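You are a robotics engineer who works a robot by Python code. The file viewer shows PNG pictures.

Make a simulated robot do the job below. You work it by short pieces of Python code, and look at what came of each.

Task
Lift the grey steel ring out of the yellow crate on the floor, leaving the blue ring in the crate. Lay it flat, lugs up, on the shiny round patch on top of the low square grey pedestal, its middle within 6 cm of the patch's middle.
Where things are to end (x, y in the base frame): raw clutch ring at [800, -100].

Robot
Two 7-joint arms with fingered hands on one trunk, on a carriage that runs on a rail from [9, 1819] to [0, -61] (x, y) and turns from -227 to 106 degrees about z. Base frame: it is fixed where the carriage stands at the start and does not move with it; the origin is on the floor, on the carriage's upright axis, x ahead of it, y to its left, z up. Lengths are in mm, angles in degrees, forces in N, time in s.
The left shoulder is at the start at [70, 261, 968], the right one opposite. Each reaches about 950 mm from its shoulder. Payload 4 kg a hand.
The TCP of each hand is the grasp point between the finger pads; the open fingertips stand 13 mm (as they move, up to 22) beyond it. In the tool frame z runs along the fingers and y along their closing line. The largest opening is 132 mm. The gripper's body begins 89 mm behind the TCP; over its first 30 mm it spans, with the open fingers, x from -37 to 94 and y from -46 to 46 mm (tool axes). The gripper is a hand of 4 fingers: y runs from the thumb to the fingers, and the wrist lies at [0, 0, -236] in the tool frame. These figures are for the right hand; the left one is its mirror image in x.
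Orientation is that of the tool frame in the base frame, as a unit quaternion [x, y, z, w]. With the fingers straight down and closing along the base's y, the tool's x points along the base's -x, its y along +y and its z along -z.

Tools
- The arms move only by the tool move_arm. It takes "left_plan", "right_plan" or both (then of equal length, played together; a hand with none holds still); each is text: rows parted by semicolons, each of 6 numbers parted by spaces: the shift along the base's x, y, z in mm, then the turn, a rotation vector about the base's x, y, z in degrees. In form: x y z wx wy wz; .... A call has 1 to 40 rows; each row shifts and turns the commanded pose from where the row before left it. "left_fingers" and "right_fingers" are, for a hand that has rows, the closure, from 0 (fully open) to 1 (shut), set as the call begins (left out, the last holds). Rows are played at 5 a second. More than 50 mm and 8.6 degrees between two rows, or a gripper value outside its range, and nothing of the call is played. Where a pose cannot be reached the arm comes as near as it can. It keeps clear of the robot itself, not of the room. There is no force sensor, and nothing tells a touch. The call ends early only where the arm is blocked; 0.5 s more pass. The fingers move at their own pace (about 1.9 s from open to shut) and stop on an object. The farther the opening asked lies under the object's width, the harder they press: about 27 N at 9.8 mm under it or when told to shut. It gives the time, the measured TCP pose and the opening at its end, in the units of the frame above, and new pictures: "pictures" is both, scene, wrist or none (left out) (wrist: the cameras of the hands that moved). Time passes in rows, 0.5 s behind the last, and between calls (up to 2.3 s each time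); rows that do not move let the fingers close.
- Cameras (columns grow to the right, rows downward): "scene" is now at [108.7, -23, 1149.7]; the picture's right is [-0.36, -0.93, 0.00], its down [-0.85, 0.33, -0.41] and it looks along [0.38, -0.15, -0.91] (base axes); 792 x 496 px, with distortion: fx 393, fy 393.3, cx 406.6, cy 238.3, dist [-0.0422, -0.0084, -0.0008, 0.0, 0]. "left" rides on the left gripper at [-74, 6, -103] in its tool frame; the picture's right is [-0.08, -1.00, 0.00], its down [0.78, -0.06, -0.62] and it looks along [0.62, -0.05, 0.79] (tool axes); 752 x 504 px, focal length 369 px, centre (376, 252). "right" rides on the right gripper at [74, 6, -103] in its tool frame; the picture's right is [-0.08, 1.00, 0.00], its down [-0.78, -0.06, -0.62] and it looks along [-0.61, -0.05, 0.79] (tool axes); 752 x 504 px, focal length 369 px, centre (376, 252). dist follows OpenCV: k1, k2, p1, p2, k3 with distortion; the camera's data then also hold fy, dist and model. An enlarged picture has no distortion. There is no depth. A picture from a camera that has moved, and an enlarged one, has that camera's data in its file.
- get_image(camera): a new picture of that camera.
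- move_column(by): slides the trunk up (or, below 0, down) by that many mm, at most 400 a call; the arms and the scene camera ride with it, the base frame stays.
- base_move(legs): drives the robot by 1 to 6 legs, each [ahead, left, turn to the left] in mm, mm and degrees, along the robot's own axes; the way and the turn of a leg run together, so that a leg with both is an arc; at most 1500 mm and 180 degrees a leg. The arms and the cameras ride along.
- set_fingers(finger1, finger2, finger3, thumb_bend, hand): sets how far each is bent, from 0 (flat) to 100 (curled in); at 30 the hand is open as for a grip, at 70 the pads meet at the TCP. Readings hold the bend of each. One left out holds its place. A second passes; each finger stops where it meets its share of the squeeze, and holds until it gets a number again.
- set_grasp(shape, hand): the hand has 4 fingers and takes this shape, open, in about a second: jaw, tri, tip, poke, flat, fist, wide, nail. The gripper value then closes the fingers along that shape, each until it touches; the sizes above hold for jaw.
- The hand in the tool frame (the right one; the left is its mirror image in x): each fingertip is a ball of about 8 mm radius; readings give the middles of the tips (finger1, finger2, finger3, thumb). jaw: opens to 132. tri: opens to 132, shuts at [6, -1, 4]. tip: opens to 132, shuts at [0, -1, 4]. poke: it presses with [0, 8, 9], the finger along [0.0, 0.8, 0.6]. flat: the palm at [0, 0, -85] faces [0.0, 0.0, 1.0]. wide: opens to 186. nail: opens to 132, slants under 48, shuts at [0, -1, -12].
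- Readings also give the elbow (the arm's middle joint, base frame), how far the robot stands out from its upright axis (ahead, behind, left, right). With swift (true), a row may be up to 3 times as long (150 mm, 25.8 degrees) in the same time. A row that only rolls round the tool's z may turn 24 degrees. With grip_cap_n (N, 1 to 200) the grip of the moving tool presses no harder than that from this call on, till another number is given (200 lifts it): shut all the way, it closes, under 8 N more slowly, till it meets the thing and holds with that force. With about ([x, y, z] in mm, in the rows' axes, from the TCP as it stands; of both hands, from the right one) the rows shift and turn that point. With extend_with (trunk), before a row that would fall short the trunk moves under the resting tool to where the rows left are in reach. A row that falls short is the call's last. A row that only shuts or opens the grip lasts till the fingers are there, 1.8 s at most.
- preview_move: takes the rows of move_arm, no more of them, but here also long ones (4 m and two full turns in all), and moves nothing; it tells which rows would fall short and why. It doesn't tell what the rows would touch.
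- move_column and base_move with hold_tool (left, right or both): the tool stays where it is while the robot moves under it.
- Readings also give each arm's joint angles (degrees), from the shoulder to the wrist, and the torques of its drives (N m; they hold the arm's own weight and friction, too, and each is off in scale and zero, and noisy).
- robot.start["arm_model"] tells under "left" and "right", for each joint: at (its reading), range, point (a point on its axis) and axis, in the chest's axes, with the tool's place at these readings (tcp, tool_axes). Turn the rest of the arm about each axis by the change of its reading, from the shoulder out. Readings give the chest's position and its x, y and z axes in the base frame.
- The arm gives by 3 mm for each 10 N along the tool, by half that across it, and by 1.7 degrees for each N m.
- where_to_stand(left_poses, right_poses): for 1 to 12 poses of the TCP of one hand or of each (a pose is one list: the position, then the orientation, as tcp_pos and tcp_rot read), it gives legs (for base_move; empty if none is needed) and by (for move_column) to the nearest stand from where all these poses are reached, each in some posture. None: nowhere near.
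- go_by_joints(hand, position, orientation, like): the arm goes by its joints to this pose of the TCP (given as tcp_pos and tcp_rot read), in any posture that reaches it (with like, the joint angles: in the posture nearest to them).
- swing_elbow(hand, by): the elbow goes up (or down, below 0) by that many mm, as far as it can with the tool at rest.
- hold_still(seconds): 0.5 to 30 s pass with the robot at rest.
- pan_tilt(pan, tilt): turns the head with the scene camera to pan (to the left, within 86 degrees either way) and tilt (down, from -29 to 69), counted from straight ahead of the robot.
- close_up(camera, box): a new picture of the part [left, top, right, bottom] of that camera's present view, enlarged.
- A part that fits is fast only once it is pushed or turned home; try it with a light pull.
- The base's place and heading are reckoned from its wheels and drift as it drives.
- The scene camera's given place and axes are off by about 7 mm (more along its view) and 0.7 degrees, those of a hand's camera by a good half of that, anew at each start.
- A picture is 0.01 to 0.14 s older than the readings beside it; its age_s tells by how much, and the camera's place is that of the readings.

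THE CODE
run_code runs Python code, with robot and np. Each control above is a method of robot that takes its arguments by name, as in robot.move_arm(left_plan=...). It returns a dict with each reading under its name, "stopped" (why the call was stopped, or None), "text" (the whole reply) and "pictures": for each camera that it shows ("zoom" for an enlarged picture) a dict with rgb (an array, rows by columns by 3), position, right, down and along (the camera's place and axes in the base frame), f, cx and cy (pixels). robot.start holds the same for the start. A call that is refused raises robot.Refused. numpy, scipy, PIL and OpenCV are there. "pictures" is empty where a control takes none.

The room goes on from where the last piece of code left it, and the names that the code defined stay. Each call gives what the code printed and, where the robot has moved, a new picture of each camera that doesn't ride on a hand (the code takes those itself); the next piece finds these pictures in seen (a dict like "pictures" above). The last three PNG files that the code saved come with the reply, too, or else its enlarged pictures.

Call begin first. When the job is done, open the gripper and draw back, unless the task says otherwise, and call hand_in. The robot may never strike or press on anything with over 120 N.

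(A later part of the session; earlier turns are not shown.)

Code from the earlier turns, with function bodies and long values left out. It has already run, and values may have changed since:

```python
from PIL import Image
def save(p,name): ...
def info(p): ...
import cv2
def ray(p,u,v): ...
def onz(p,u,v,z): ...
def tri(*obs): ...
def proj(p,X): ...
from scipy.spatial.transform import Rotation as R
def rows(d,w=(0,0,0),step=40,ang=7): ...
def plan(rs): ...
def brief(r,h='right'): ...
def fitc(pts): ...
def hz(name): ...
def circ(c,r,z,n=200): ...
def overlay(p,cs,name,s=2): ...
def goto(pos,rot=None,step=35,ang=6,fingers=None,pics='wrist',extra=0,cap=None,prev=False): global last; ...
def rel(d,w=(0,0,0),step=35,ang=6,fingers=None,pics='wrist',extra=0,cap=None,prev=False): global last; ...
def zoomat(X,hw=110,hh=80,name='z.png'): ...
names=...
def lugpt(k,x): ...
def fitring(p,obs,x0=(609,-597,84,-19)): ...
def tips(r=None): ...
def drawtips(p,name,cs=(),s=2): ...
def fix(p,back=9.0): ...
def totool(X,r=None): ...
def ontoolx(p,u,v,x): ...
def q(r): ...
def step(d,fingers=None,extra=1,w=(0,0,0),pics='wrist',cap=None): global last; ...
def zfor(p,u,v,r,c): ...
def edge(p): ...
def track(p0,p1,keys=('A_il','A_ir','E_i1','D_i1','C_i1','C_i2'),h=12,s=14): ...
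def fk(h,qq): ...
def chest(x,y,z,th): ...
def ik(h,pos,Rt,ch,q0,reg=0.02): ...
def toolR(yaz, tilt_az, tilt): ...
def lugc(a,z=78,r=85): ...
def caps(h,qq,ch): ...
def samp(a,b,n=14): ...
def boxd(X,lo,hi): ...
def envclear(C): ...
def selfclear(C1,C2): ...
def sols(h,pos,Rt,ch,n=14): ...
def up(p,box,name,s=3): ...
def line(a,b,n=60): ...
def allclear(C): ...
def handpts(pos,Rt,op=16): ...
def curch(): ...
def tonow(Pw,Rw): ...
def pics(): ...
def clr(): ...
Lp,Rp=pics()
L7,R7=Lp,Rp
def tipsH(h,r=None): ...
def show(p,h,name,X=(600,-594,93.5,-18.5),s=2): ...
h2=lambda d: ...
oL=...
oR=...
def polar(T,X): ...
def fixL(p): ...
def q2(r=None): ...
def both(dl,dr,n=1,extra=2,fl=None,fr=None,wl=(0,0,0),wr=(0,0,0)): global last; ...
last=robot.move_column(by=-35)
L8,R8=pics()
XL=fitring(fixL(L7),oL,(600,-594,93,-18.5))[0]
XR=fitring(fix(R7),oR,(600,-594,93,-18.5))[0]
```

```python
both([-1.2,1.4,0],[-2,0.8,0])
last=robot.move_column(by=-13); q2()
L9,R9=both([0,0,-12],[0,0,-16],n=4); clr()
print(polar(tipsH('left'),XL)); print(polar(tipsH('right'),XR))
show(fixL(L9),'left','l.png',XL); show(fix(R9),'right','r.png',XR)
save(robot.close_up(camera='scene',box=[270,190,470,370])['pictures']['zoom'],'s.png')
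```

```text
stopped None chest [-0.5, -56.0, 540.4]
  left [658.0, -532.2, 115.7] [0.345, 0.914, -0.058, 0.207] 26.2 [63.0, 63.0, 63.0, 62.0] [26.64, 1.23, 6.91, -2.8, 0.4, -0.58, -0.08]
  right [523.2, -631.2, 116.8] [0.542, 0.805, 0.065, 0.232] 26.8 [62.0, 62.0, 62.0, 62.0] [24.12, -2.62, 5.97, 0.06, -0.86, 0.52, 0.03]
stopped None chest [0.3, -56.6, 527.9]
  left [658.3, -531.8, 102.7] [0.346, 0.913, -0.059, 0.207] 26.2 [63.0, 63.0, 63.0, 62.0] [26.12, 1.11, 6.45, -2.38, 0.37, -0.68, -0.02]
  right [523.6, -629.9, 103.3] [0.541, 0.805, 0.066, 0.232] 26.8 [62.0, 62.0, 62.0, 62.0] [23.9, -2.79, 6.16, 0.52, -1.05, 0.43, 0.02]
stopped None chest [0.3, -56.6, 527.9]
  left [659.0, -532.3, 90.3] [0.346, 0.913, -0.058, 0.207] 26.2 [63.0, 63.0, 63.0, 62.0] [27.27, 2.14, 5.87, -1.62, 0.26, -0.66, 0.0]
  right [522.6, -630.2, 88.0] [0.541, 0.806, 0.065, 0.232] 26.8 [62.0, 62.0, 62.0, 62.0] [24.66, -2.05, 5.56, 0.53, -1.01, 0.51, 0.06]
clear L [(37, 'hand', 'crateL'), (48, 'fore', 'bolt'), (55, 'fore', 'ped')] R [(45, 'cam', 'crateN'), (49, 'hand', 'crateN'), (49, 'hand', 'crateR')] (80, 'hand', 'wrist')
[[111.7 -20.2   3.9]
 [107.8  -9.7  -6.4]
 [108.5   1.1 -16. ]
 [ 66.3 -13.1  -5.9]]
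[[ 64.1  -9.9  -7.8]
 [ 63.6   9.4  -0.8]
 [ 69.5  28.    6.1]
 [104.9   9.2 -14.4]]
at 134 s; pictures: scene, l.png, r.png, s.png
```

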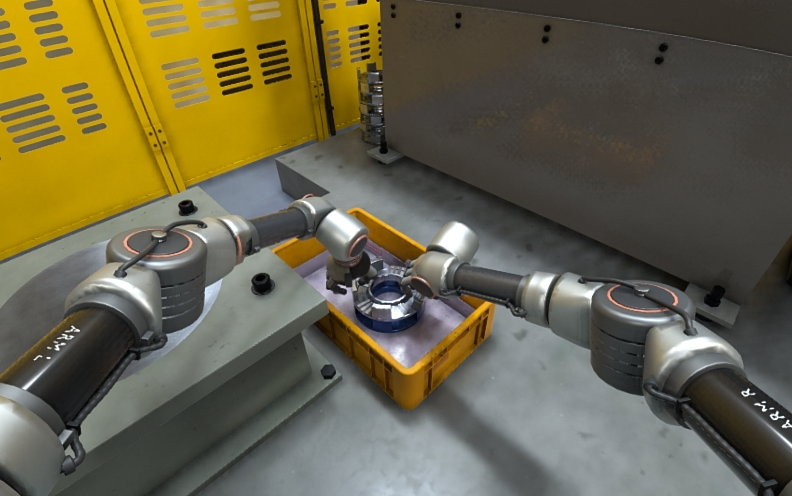

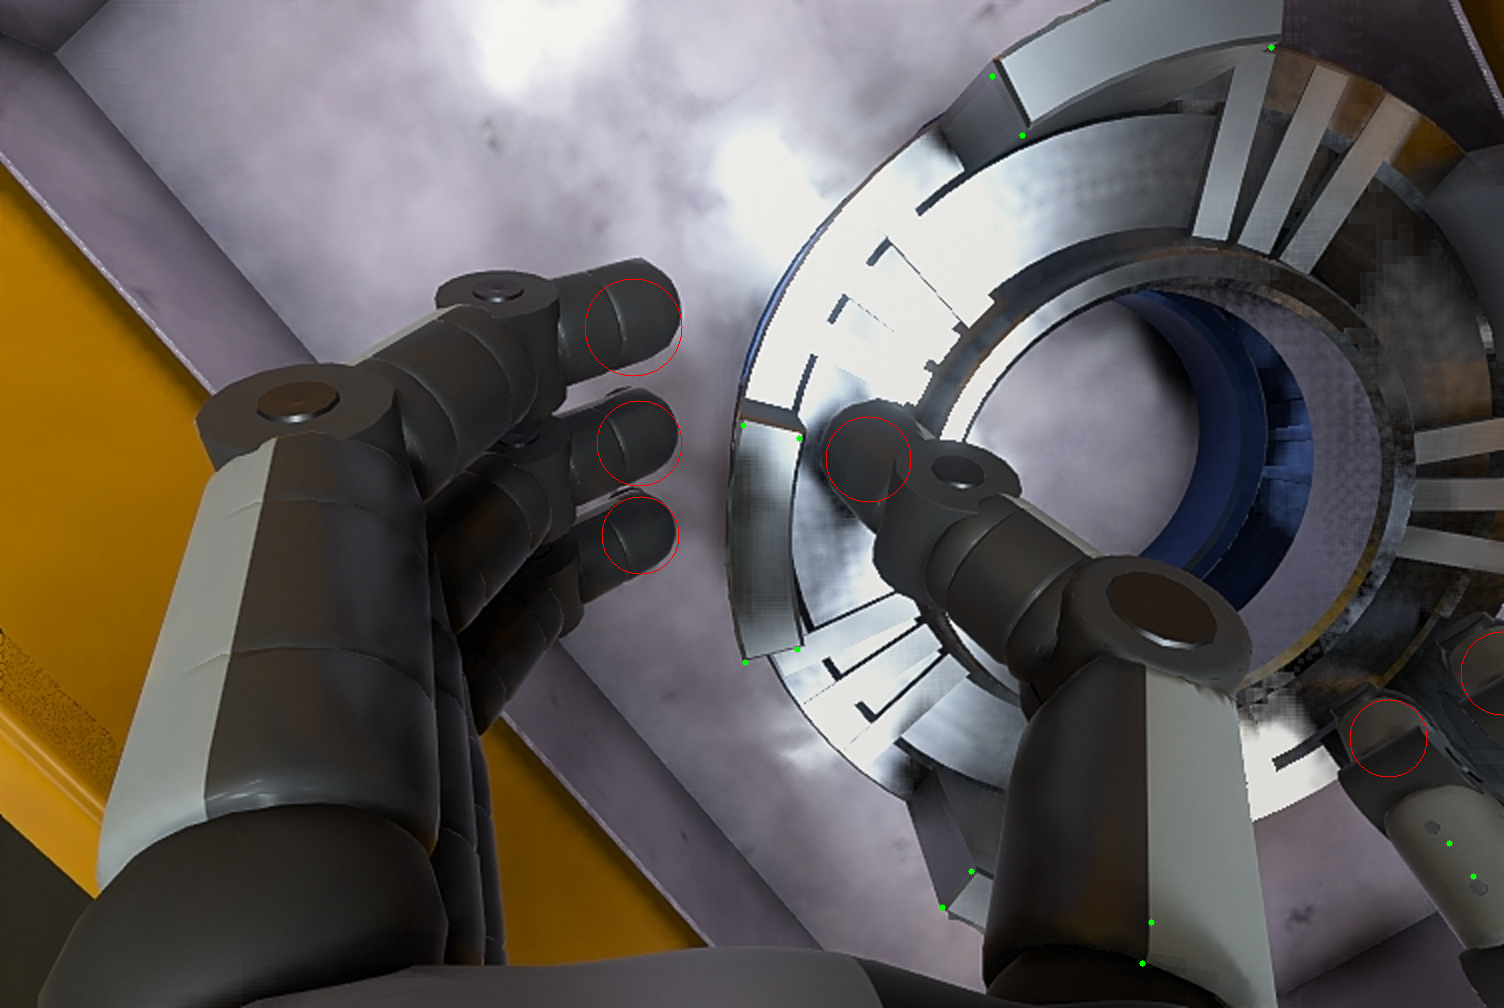

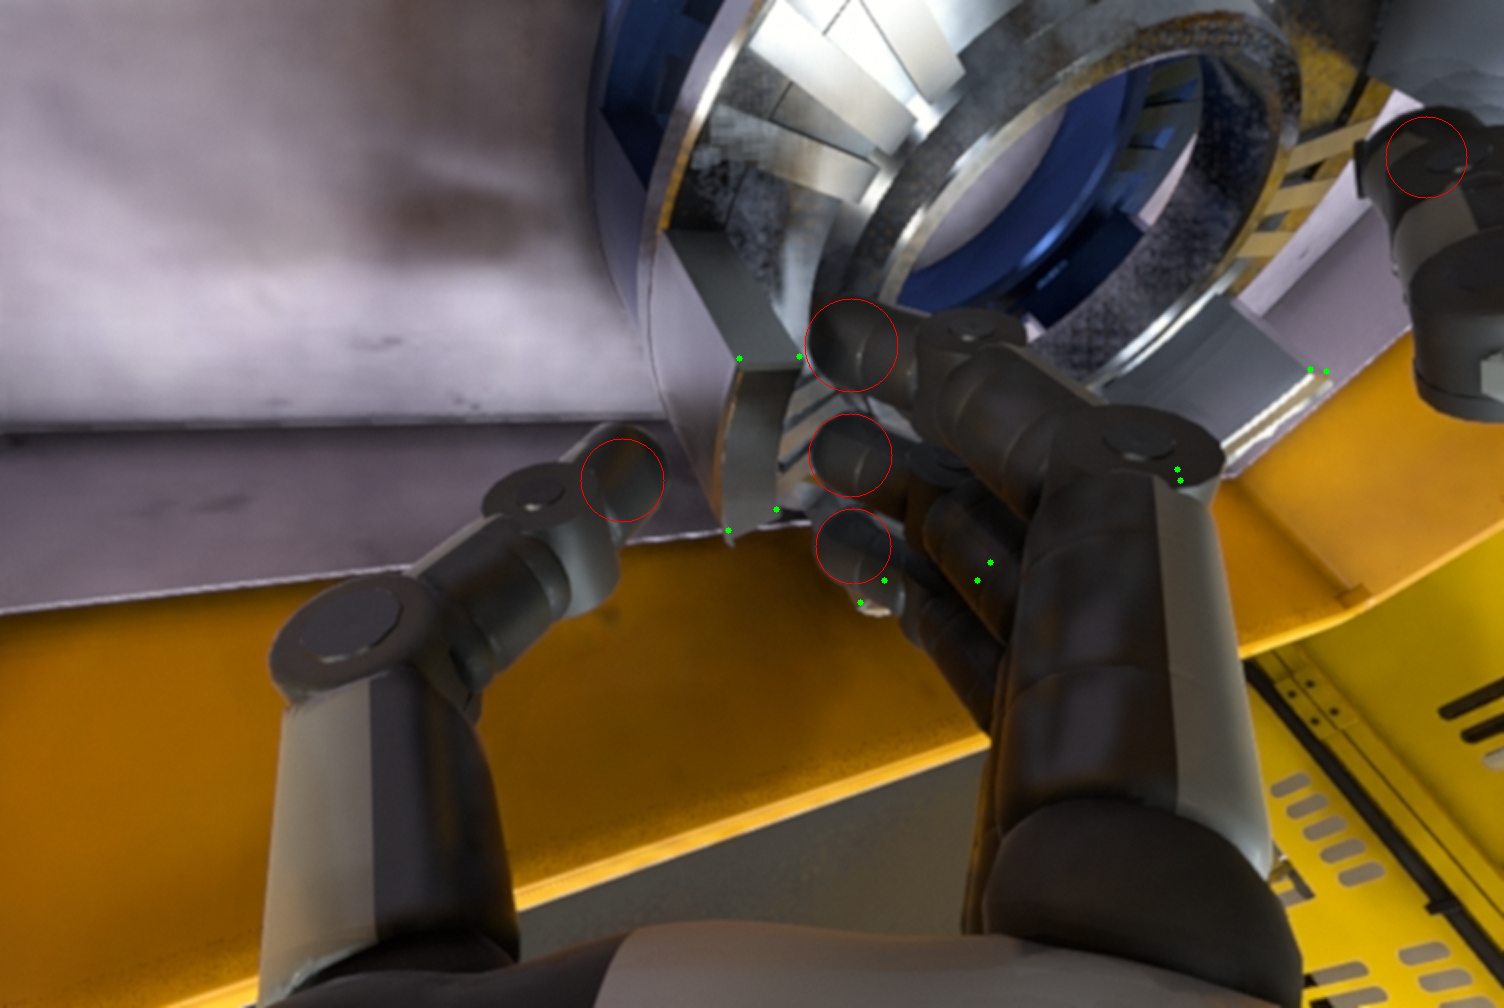

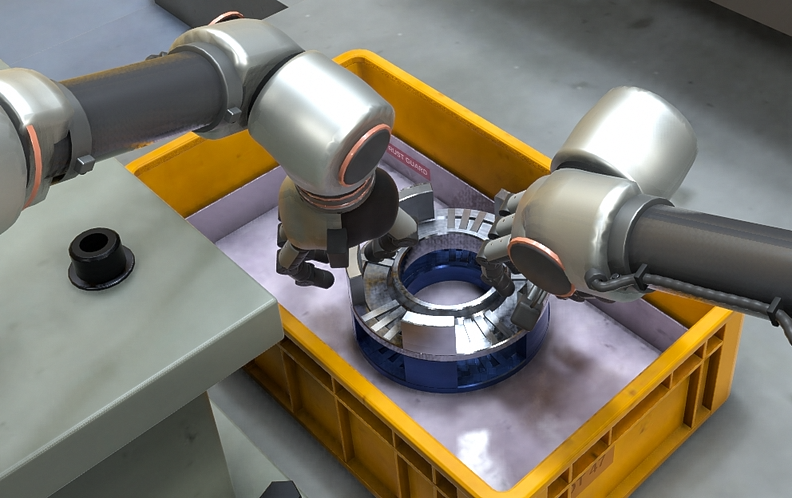

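```python
L9,R9=both([-1,-1,-9],[0.3,-1,-12],n=4); clr()
print(polar(tipsH('left'),XL)); print(polar(tipsH('right'),XR))
L9,R9=both([0,0,-0.5],[0,0,-3],n=2)
print(polar(tipsH('left'),XL)); print(polar(tipsH('right'),XR))
show(fixL(L9),'left','l.png',XL); show(fix(R9),'right','r.png',XR)
```

```text
stopped None chest [0.3, -56.6, 527.9]
  left [657.8, -533.5, 82.2] [0.346, 0.913, -0.058, 0.207] 26.2 [63.0, 63.0, 63.0, 62.0] [26.84, 1.53, 6.0, -1.57, 0.36, -0.53, 0.02]
  right [525.4, -631.6, 74.5] [0.541, 0.806, 0.066, 0.232] 26.8 [62.0, 62.0, 62.0, 62.0] [24.29, -3.04, 4.67, 0.83, -1.03, 0.44, 0.07]
clear L [(32, 'hand', 'crateL'), (41, 'fore', 'bolt'), (47, 'fore', 'ped')] R [(41, 'hand', 'crateR'), (43, 'cam', 'crateN'), (44, 'hand', 'crateN')] (74, 'wrist', 'wrist')
[[110.  -20.4  -4.2]
 [106.1  -9.7 -14.5]
 [106.8   1.2 -24.1]
 [ 64.6 -13.2 -14. ]]
[[ 61.6  -8.3 -21.2]
 [ 61.8  11.8 -14.3]
 [ 68.6  30.5  -7.4]
 [103.   10.6 -28. ]]
stopped None chest [0.1, -56.4, 528.0]
  left [657.9, -533.4, 82.1] [0.346, 0.913, -0.058, 0.207] 26.2 [63.0, 63.0, 63.0, 62.0] [26.25, 0.67, 5.95, -1.78, 0.36, -0.58, -0.08]
  right [525.0, -632.8, 75.4] [0.54, 0.806, 0.069, 0.232] 27.1 [62.0, 62.0, 62.0, 62.0] [21.5, -1.75, 4.09, 0.3, -0.6, 0.12, -0.05]
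[[110.2 -20.4  -4.3]
 [106.2  -9.7 -14.6]
 [107.    1.2 -24.2]
 [ 64.8 -13.2 -14.1]]
[[ 62.2  -7.3 -20.1]
 [ 62.8  12.5 -13.3]
 [ 69.7  30.8  -6.5]
 [103.9  11.1 -27.2]]
at 136 s; pictures: scene, l.png, r.png
```

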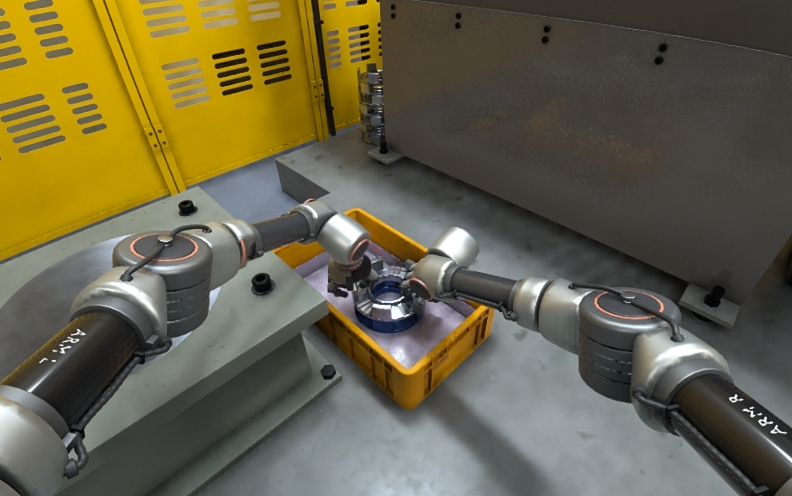

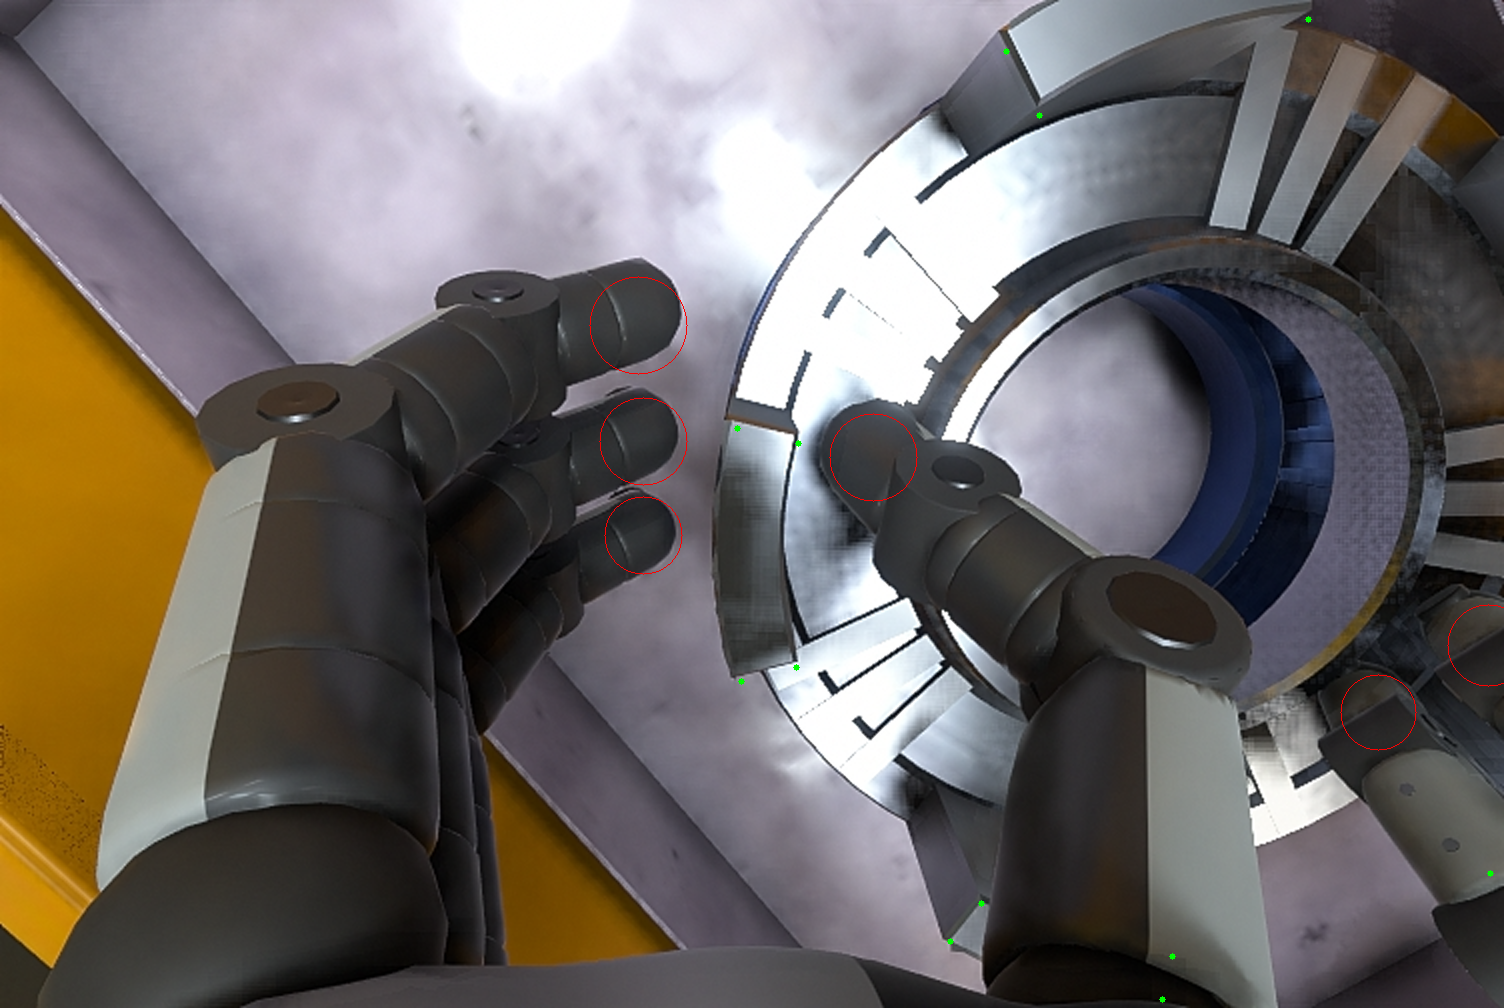

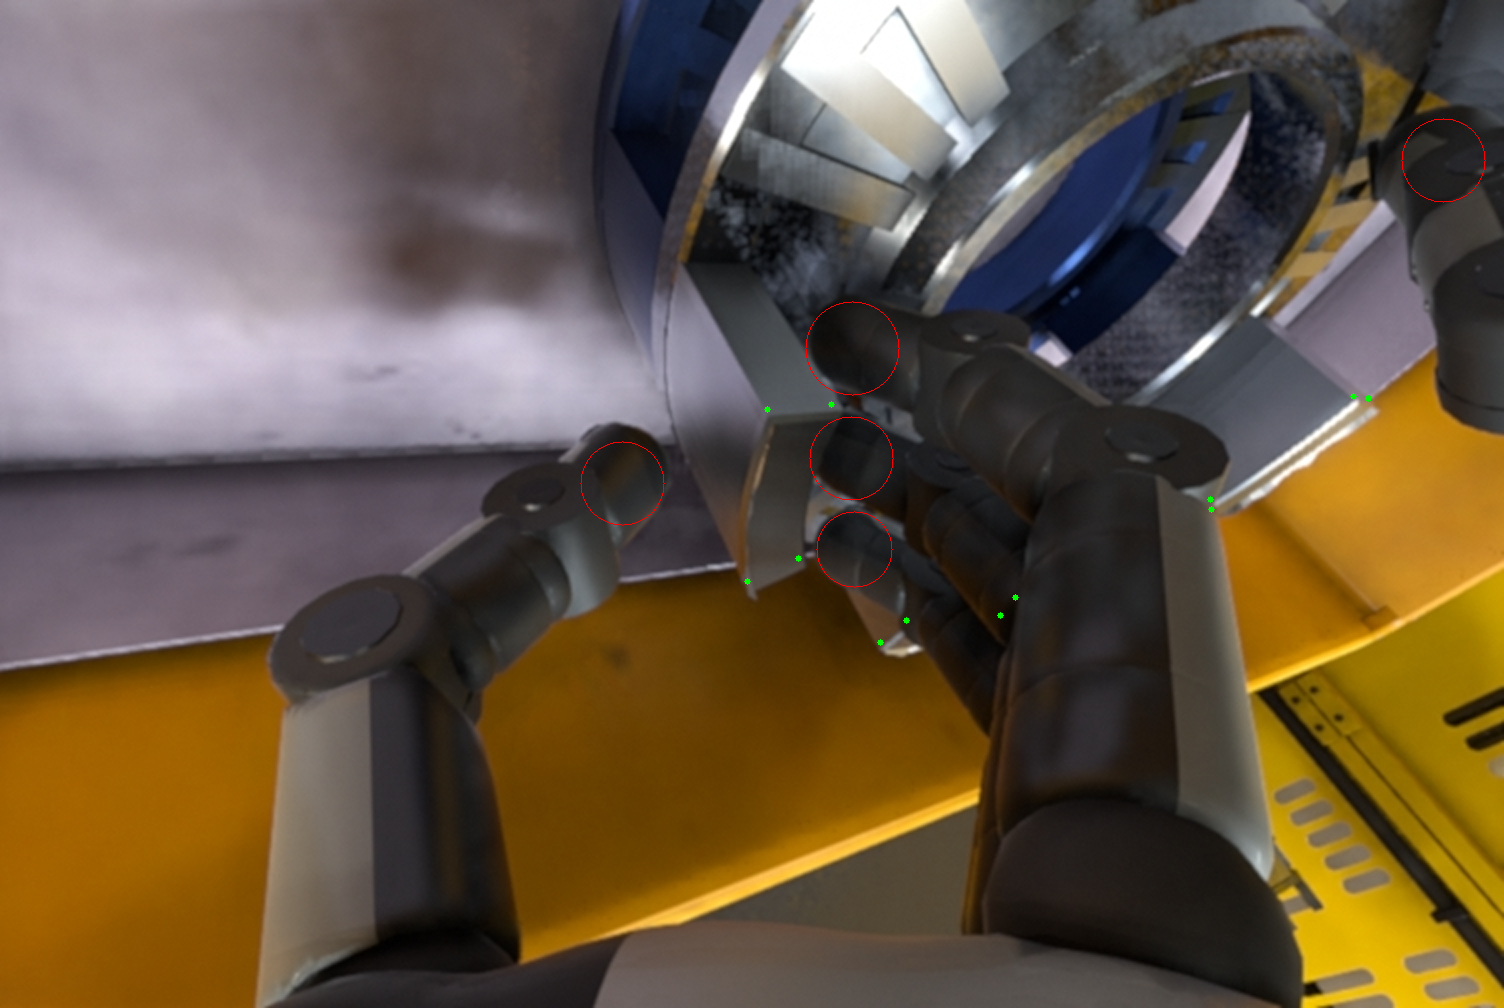

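```python
both([0,0,0],[-0.3,0.5,3.5],n=1,extra=1)
L9,R9=both([0,0,0],[0,0,0],n=1,extra=7,fl=1.0,fr=1.0)
print(last['left_fingertips'],last['right_fingertips'])
print(polar(tipsH('left'),XL)); print(polar(tipsH('right'),XR))
show(fixL(L9),'left','l.png',XL); show(fix(R9),'right','r.png',XR)
GL0,GR0,GG0=L9,R9,dict(last)
```

```text
stopped None chest [0.3, -56.6, 527.8]
  left [656.5, -533.5, 82.2] [0.346, 0.913, -0.058, 0.207] 26.2 [63.0, 63.0, 63.0, 62.0] [27.02, 1.47, 6.23, -1.86, 0.36, -0.59, -0.05]
  right [524.7, -631.0, 75.5] [0.541, 0.806, 0.066, 0.233] 26.5 [62.0, 62.0, 62.0, 62.0] [24.3, -3.68, 4.66, 0.5, -0.99, 0.4, 0.08]
stopped None chest [0.1, -56.4, 527.9]
  left [656.3, -533.9, 82.5] [0.348, 0.912, -0.057, 0.208] 5.9 [77.0, 69.0, 69.0, 67.0] [27.35, 1.55, 5.97, -2.56, 0.42, -0.59, 0.15]
  right [523.9, -631.9, 79.3] [0.544, 0.804, 0.069, 0.232] 7.7 [69.0, 69.0, 78.0, 65.0] [20.49, -3.5, 3.26, 0.82, -0.7, 0.17, -0.25]
[[-23.3, -6.0, -1.4], [-0.5, 9.3, 4.7], [23.2, 9.4, 4.7], [0.1, -13.5, 2.5]] [[22.4, 10.5, 4.8], [0.1, 8.9, 4.4], [-22.9, -8.1, -1.7], [-0.4, -14.2, 1.7]]
[[ 82.2 -23.9   0.6]
 [ 94.  -10.2 -13.9]
 [ 94.9   2.9 -23.8]
 [ 71.1 -10.7 -13.1]]
[[ 72.3  -5.6 -19.7]
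 [ 74.7  11.1 -13.3]
 [ 98.2  22.   -7.2]
 [ 97.2  10.1 -19.1]]
at 140 s; pictures: scene, l.png, r.png
```

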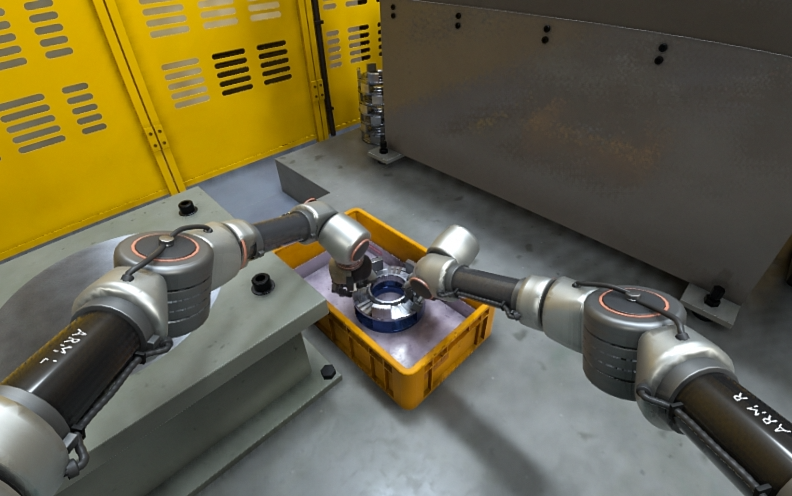

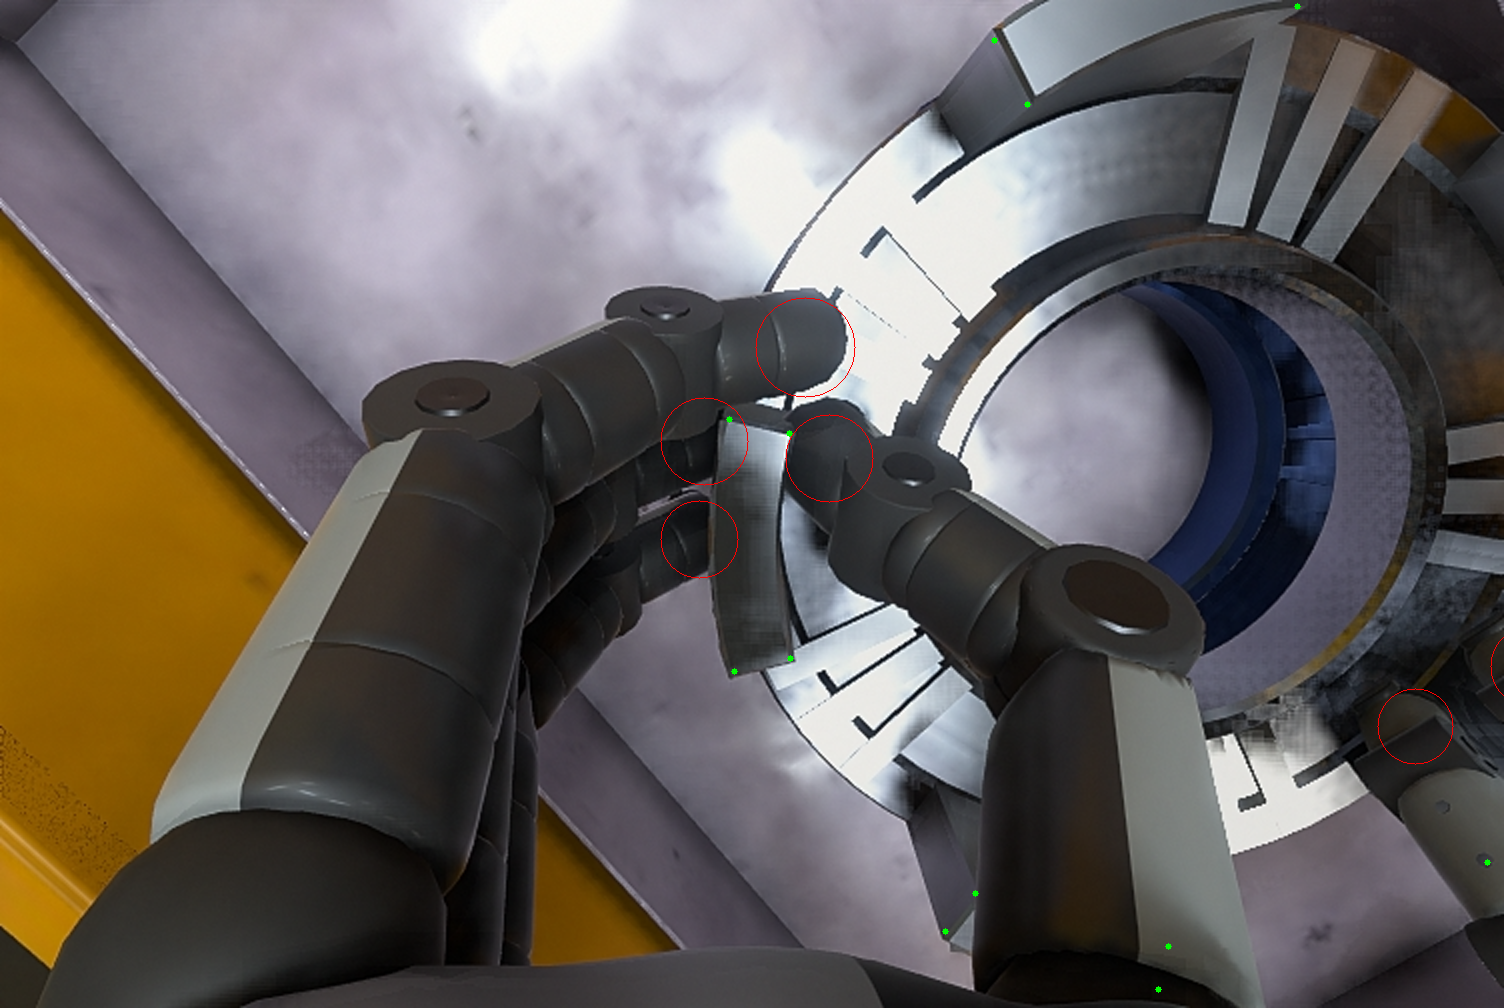

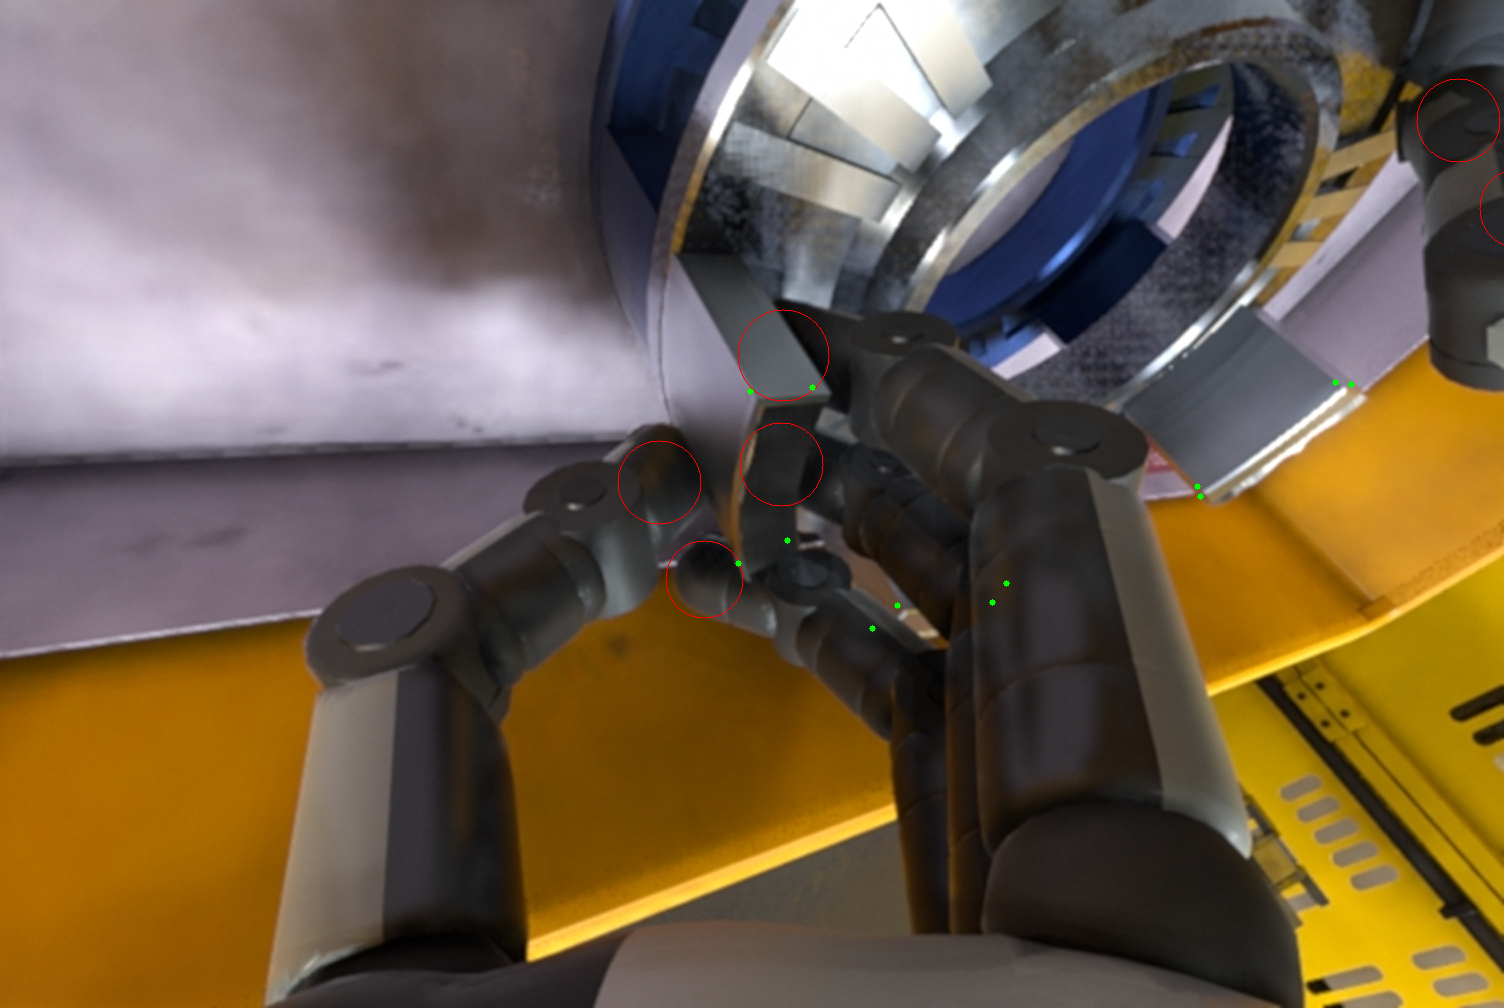

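```python
ptsL={'A_or':(501,14),'A_ir':(517,49),'B_or':(365,339),'B_ir':(396,331),'B_il':(396,215),'C_o2':(475,474),'rib':(604,111)}
ptsR={'D_o2':(380,202),'D_i2':(413,200),'D_base':(340,127),'A_ir':(674,194),'A_base':(628,153),'rib':(440,110)}
def trk(p0,p1,pts,h=10,s=14):
    pad=lambda e: np.pad(e,40,mode='edge'); e0,e1=pad(edge(p0)),pad(edge(p1)); out={}
    for k,(u,v) in pts.items():
        u+=40;v+=40; m=cv2.matchTemplate(e1[v-h-s:v+h+s+1,u-h-s:u+h+s+1],e0[v-h:v+h+1,u-h:u+h+1],cv2.TM_CCOEFF_NORMED)
        _,mx,_,l=cv2.minMaxLoc(m); out[k]=(l[0]-s,l[1]-s,round(mx,1))
    return out
def chk(a,b): print('  L',trk(GL0,a,ptsL)); print('  R',trk(GR0,b,ptsR))
a,b=both([0,0,5],[0,0,7],n=4); chk(a,b)
a,b=both([0,0,7],[0,0,7],n=4); chk(a,b)
save(a,'l.png'); save(b,'r.png')
save(robot.close_up(camera='scene',box=[310,220,460,350])['pictures']['zoom'],'s.png')
```

```text
stopped None chest [1.2, -56.3, 527.1]
  left [656.6, -533.2, 82.4] [0.348, 0.913, -0.057, 0.206] 5.5 [77.0, 69.0, 70.0, 67.0] [31.89, 3.66, 7.38, -4.54, -0.13, -1.01, 0.1]
  right [523.9, -632.2, 78.8] [0.544, 0.804, 0.066, 0.231] 7.0 [69.0, 69.0, 78.0, 66.0] [28.7, -2.48, 6.46, 1.17, -1.61, 0.79, -0.11]
  L {'A_or': (0, 0, 1.0), 'A_ir': (0, 0, 0.9), 'B_or': (1, 0, 0.9), 'B_ir': (1, 0, 0.9), 'B_il': (1, 0, 1.0), 'C_o2': (1, -2, 0.9), 'rib': (0, -1, 1.0)}
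  R {'D_o2': (0, -2, 1.0), 'D_i2': (0, -1, 0.9), 'D_base': (1, -1, 1.0), 'A_ir': (2, -1, 0.9), 'A_base': (2, -1, 1.0), 'rib': (1, -2, 1.0)}
stopped None chest [1.4, -56.4, 527.2]
  left [656.8, -532.9, 88.9] [0.348, 0.913, -0.055, 0.206] 5.0 [77.0, 69.0, 69.0, 67.0] [35.04, 3.3, 8.61, -3.93, 0.03, -1.57, 0.12]
  right [522.4, -630.3, 87.0] [0.543, 0.805, 0.065, 0.232] 6.5 [68.0, 69.0, 78.0, 66.0] [29.61, -3.17, 7.39, 0.9, -1.71, 0.87, -0.2]
  L {'A_or': (-2, 4, 0.9), 'A_ir': (-3, 2, 0.9), 'B_or': (2, -2, 0.9), 'B_ir': (1, -2, 0.5), 'B_il': (2, -3, 0.7), 'C_o2': (1, 2, 0.7), 'rib': (-6, 5, 0.9)}
  R {'D_o2': (4, 3, 0.7), 'D_i2': (3, 2, 0.8), 'D_base': (2, -1, 0.8), 'A_ir': (-10, -5, 0.9), 'A_base': (-6, -6, 0.8), 'rib': (0, 0, 0.7)}
at 142 s; pictures: scene, l.png, r.png, s.png
```

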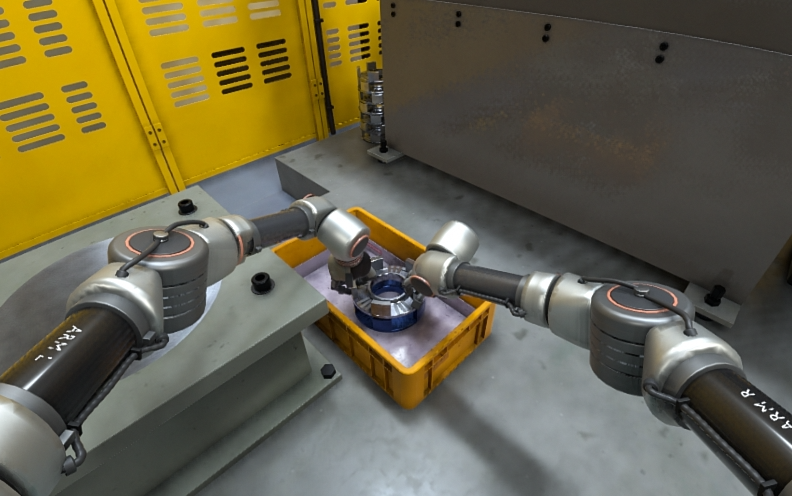

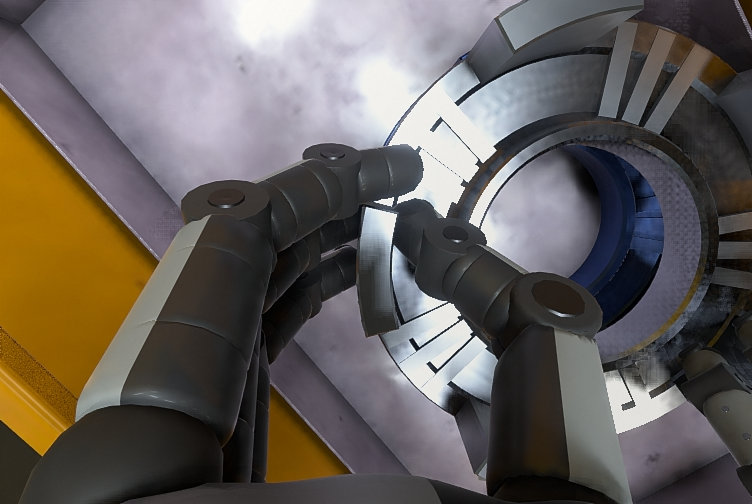

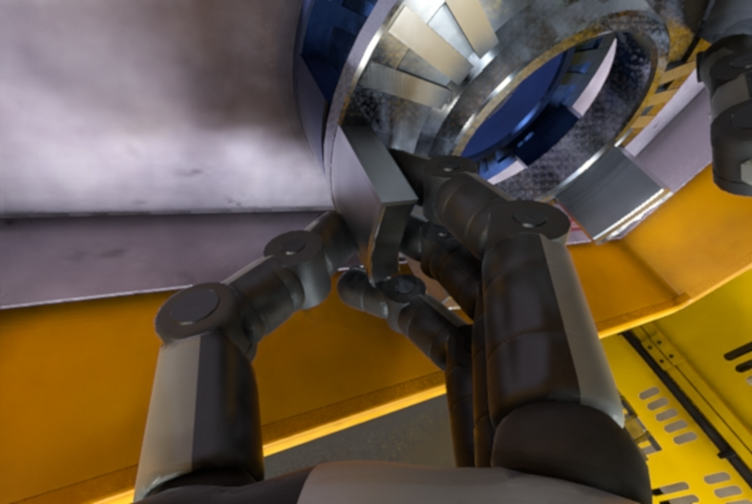

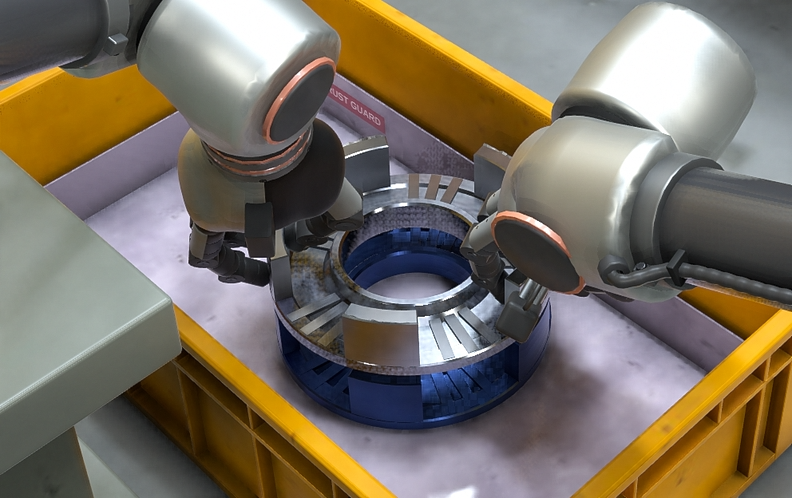

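```python
a1,b1=a,b
def chk2(a0,b0,a,b): print('  dL',trk(a0,a,ptsL)); print('  dR',trk(b0,b,ptsR))
a2,b2=both([0,0,8],[0,0,8],n=5); chk2(a1,b1,a2,b2)
last=robot.hold_still(seconds=2); q2(); a3,b3=pics(); chk2(a2,b2,a3,b3)
print(last['left_fingertips'],last['right_fingertips'])
save(a3,'l.png'); save(b3,'r.png')
save(robot.close_up(camera='scene',box=[310,220,460,350])['pictures']['zoom'],'s.png')
```

```text
stopped None chest [1.4, -56.5, 527.2]
  left [656.9, -532.6, 101.1] [0.349, 0.913, -0.056, 0.205] 4.8 [77.0, 69.0, 70.0, 67.0] [35.11, 2.75, 9.06, -4.56, -0.01, -1.52, 0.1]
  right [523.1, -632.1, 95.5] [0.543, 0.805, 0.065, 0.23] 6.2 [69.0, 69.0, 78.0, 66.0] [30.42, -2.53, 7.56, 0.6, -1.72, 0.83, -0.15]
  dL {'A_or': (-6, 4, 0.8), 'A_ir': (-6, 2, 0.9), 'B_or': (3, -2, 0.8), 'B_ir': (-1, 3, 0.7), 'B_il': (2, -3, 0.8), 'C_o2': (6, 1, 0.6), 'rib': (-12, 3, 0.9)}
  dR {'D_o2': (0, 6, 0.8), 'D_i2': (0, 5, 0.8), 'D_base': (-1, 0, 0.9), 'A_ir': (-5, -6, 0.8), 'A_base': (5, 0, 0.6), 'rib': (1, -2, 0.9)}
stopped None chest [1.4, -56.5, 527.2]
  left [656.9, -532.6, 101.1] [0.349, 0.913, -0.056, 0.205] 4.8 [77.0, 69.0, 70.0, 67.0] [34.88, 3.02, 9.21, -4.15, -0.02, -1.58, 0.15]
  right [523.2, -632.1, 95.5] [0.543, 0.805, 0.066, 0.23] 5.4 [69.0, 69.0, 78.0, 66.0] [30.01, -2.2, 7.64, 0.82, -1.85, 0.8, -0.09]
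  dL {'A_or': (0, 0, 1.0), 'A_ir': (0, 0, 1.0), 'B_or': (0, 0, 1.0), 'B_ir': (0, 0, 1.0), 'B_il': (0, 0, 1.0), 'C_o2': (0, -1, 1.0), 'rib': (-1, 0, 1.0)}
  dR {'D_o2': (-1, 0, 1.0), 'D_i2': (-1, 0, 1.0), 'D_base': (-1, 0, 1.0), 'A_ir': (-1, 0, 1.0), 'A_base': (0, 0, 1.0), 'rib': (-1, 0, 1.0)}
[[-23.3, -6.0, -1.4], [-0.6, 9.8, 5.5], [23.0, 9.8, 5.3], [-0.4, -14.1, 3.6]] [[23.4, 9.8, 6.0], [-0.1, 9.2, 6.3], [-22.9, -8.1, -1.7], [-0.1, -13.7, 3.1]]
at 146 s; pictures: scene, l.png, r.png, s.png
```

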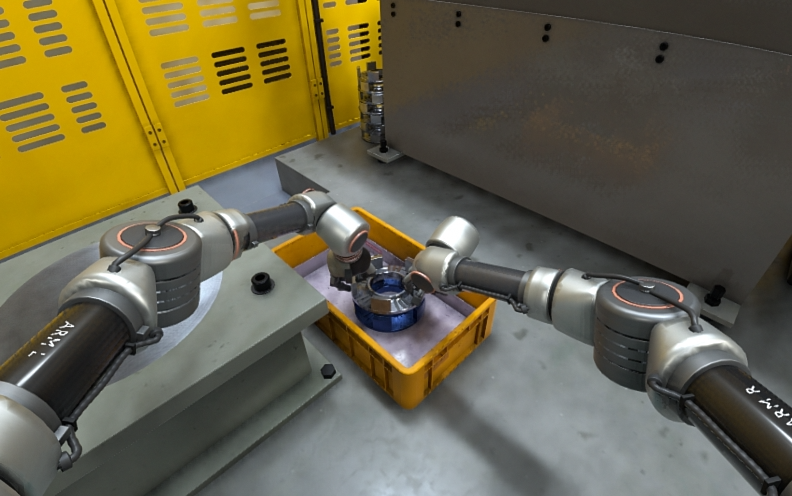

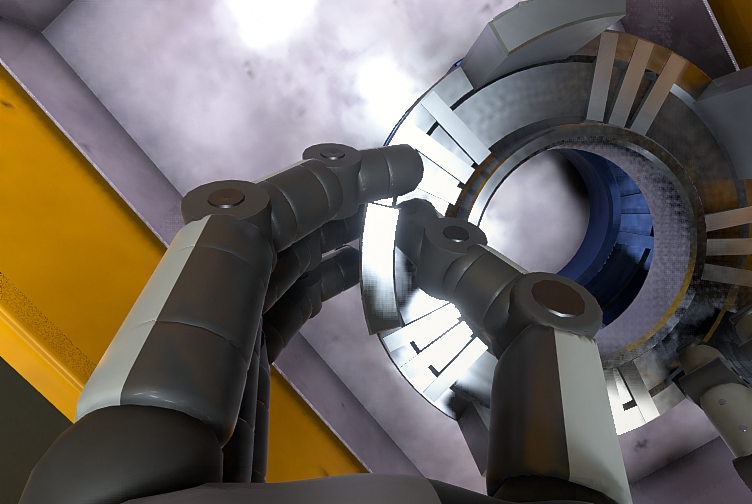

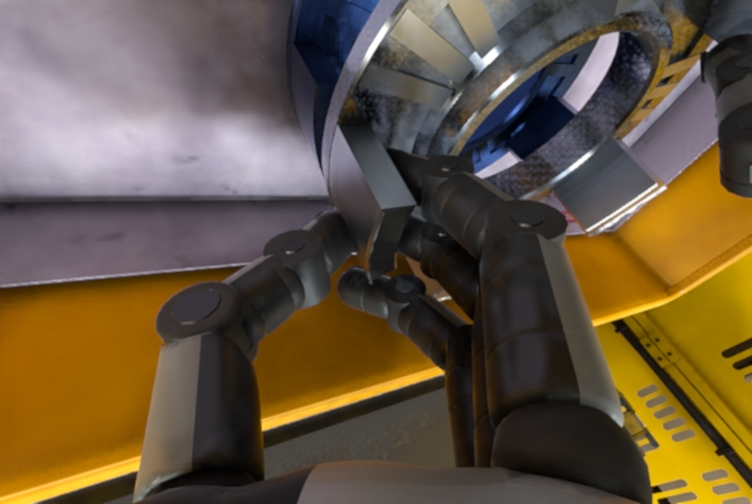

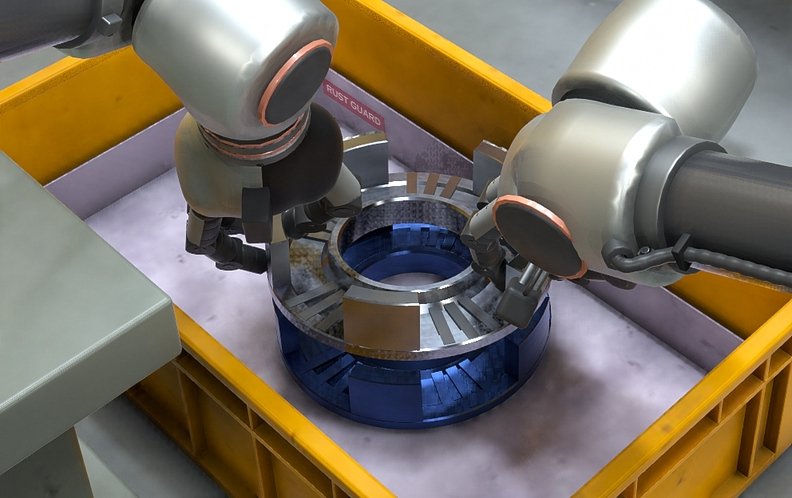

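```python
def trk2(p0,p1,pts,h=10,s=14):
    o=trk(p0,p1,pts,h,s); return o,{k:(pts[k][0]+o[k][0],pts[k][1]+o[k][1]) for k in pts}
pL={'A_or':(492,22),'A_ir':(509,53),'B_or':(370,335),'B_ir':(399,327),'B_il':(399,210),'rib':(587,119)}
pR={'D_o2':(382,211),'D_i2':(415,207),'D_base':(340,126),'A_ir':(660,183),'A_base':(617,138)}
sz=lambda: robot.close_up(camera='scene',box=[310,200,460,350])['pictures']['zoom']
s0=sz()
for i in range(2):
    a4,b4=both([0,0,6],[0,0,6.5],n=4)
    o,pL=trk2(a3,a4,pL); print(o); o,pR=trk2(b3,b4,pR); print(o); a3,b3=a4,b4
save(a3,'l.png'); save(b3,'r.png'); s1=sz()
Image.fromarray(np.hstack([s0['rgb'],s1['rgb']])).save('s.png')
```

```text
stopped None chest [1.4, -56.5, 527.2]
  left [656.1, -532.2, 106.5] [0.348, 0.913, -0.055, 0.206] 4.8 [77.0, 70.0, 70.0, 67.0] [35.2, 2.71, 9.29, -3.85, 0.1, -1.61, 0.14]
  right [522.6, -632.2, 101.5] [0.543, 0.805, 0.066, 0.23] 5.2 [69.0, 69.0, 78.0, 66.0] [29.82, -2.18, 8.06, 1.74, -1.68, 1.11, -0.18]
{'A_or': (0, 1, 1.0), 'A_ir': (0, 0, 0.9), 'B_or': (0, 0, 0.9), 'B_ir': (0, 0, 1.0), 'B_il': (0, 0, 1.0), 'rib': (-1, 1, 0.9)}
{'D_o2': (-1, 1, 1.0), 'D_i2': (-1, 0, 0.9), 'D_base': (-1, 0, 0.9), 'A_ir': (-1, 0, 0.9), 'A_base': (0, -1, 0.8)}
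stopped None chest [1.4, -56.5, 527.2]
  left [657.1, -532.9, 112.4] [0.348, 0.913, -0.055, 0.204] 4.9 [77.0, 70.0, 70.0, 67.0] [35.46, 2.51, 8.99, -4.26, -0.05, -1.4, 0.17]
  right [523.2, -630.9, 109.5] [0.542, 0.806, 0.065, 0.231] 5.1 [69.0, 69.0, 78.0, 66.0] [30.43, -1.8, 8.33, 0.93, -1.81, 0.89, -0.09]
{'A_or': (0, 1, 0.9), 'A_ir': (0, 0, 1.0), 'B_or': (0, 0, 0.9), 'B_ir': (1, 1, 0.9), 'B_il': (0, 0, 1.0), 'rib': (0, 1, 0.9)}
{'D_o2': (0, 1, 0.9), 'D_i2': (0, 0, 0.9), 'D_base': (-1, 0, 0.9), 'A_ir': (-4, -3, 0.9), 'A_base': (-4, -3, 0.7)}
at 149 s; pictures: scene, l.png, r.png, s.png
```

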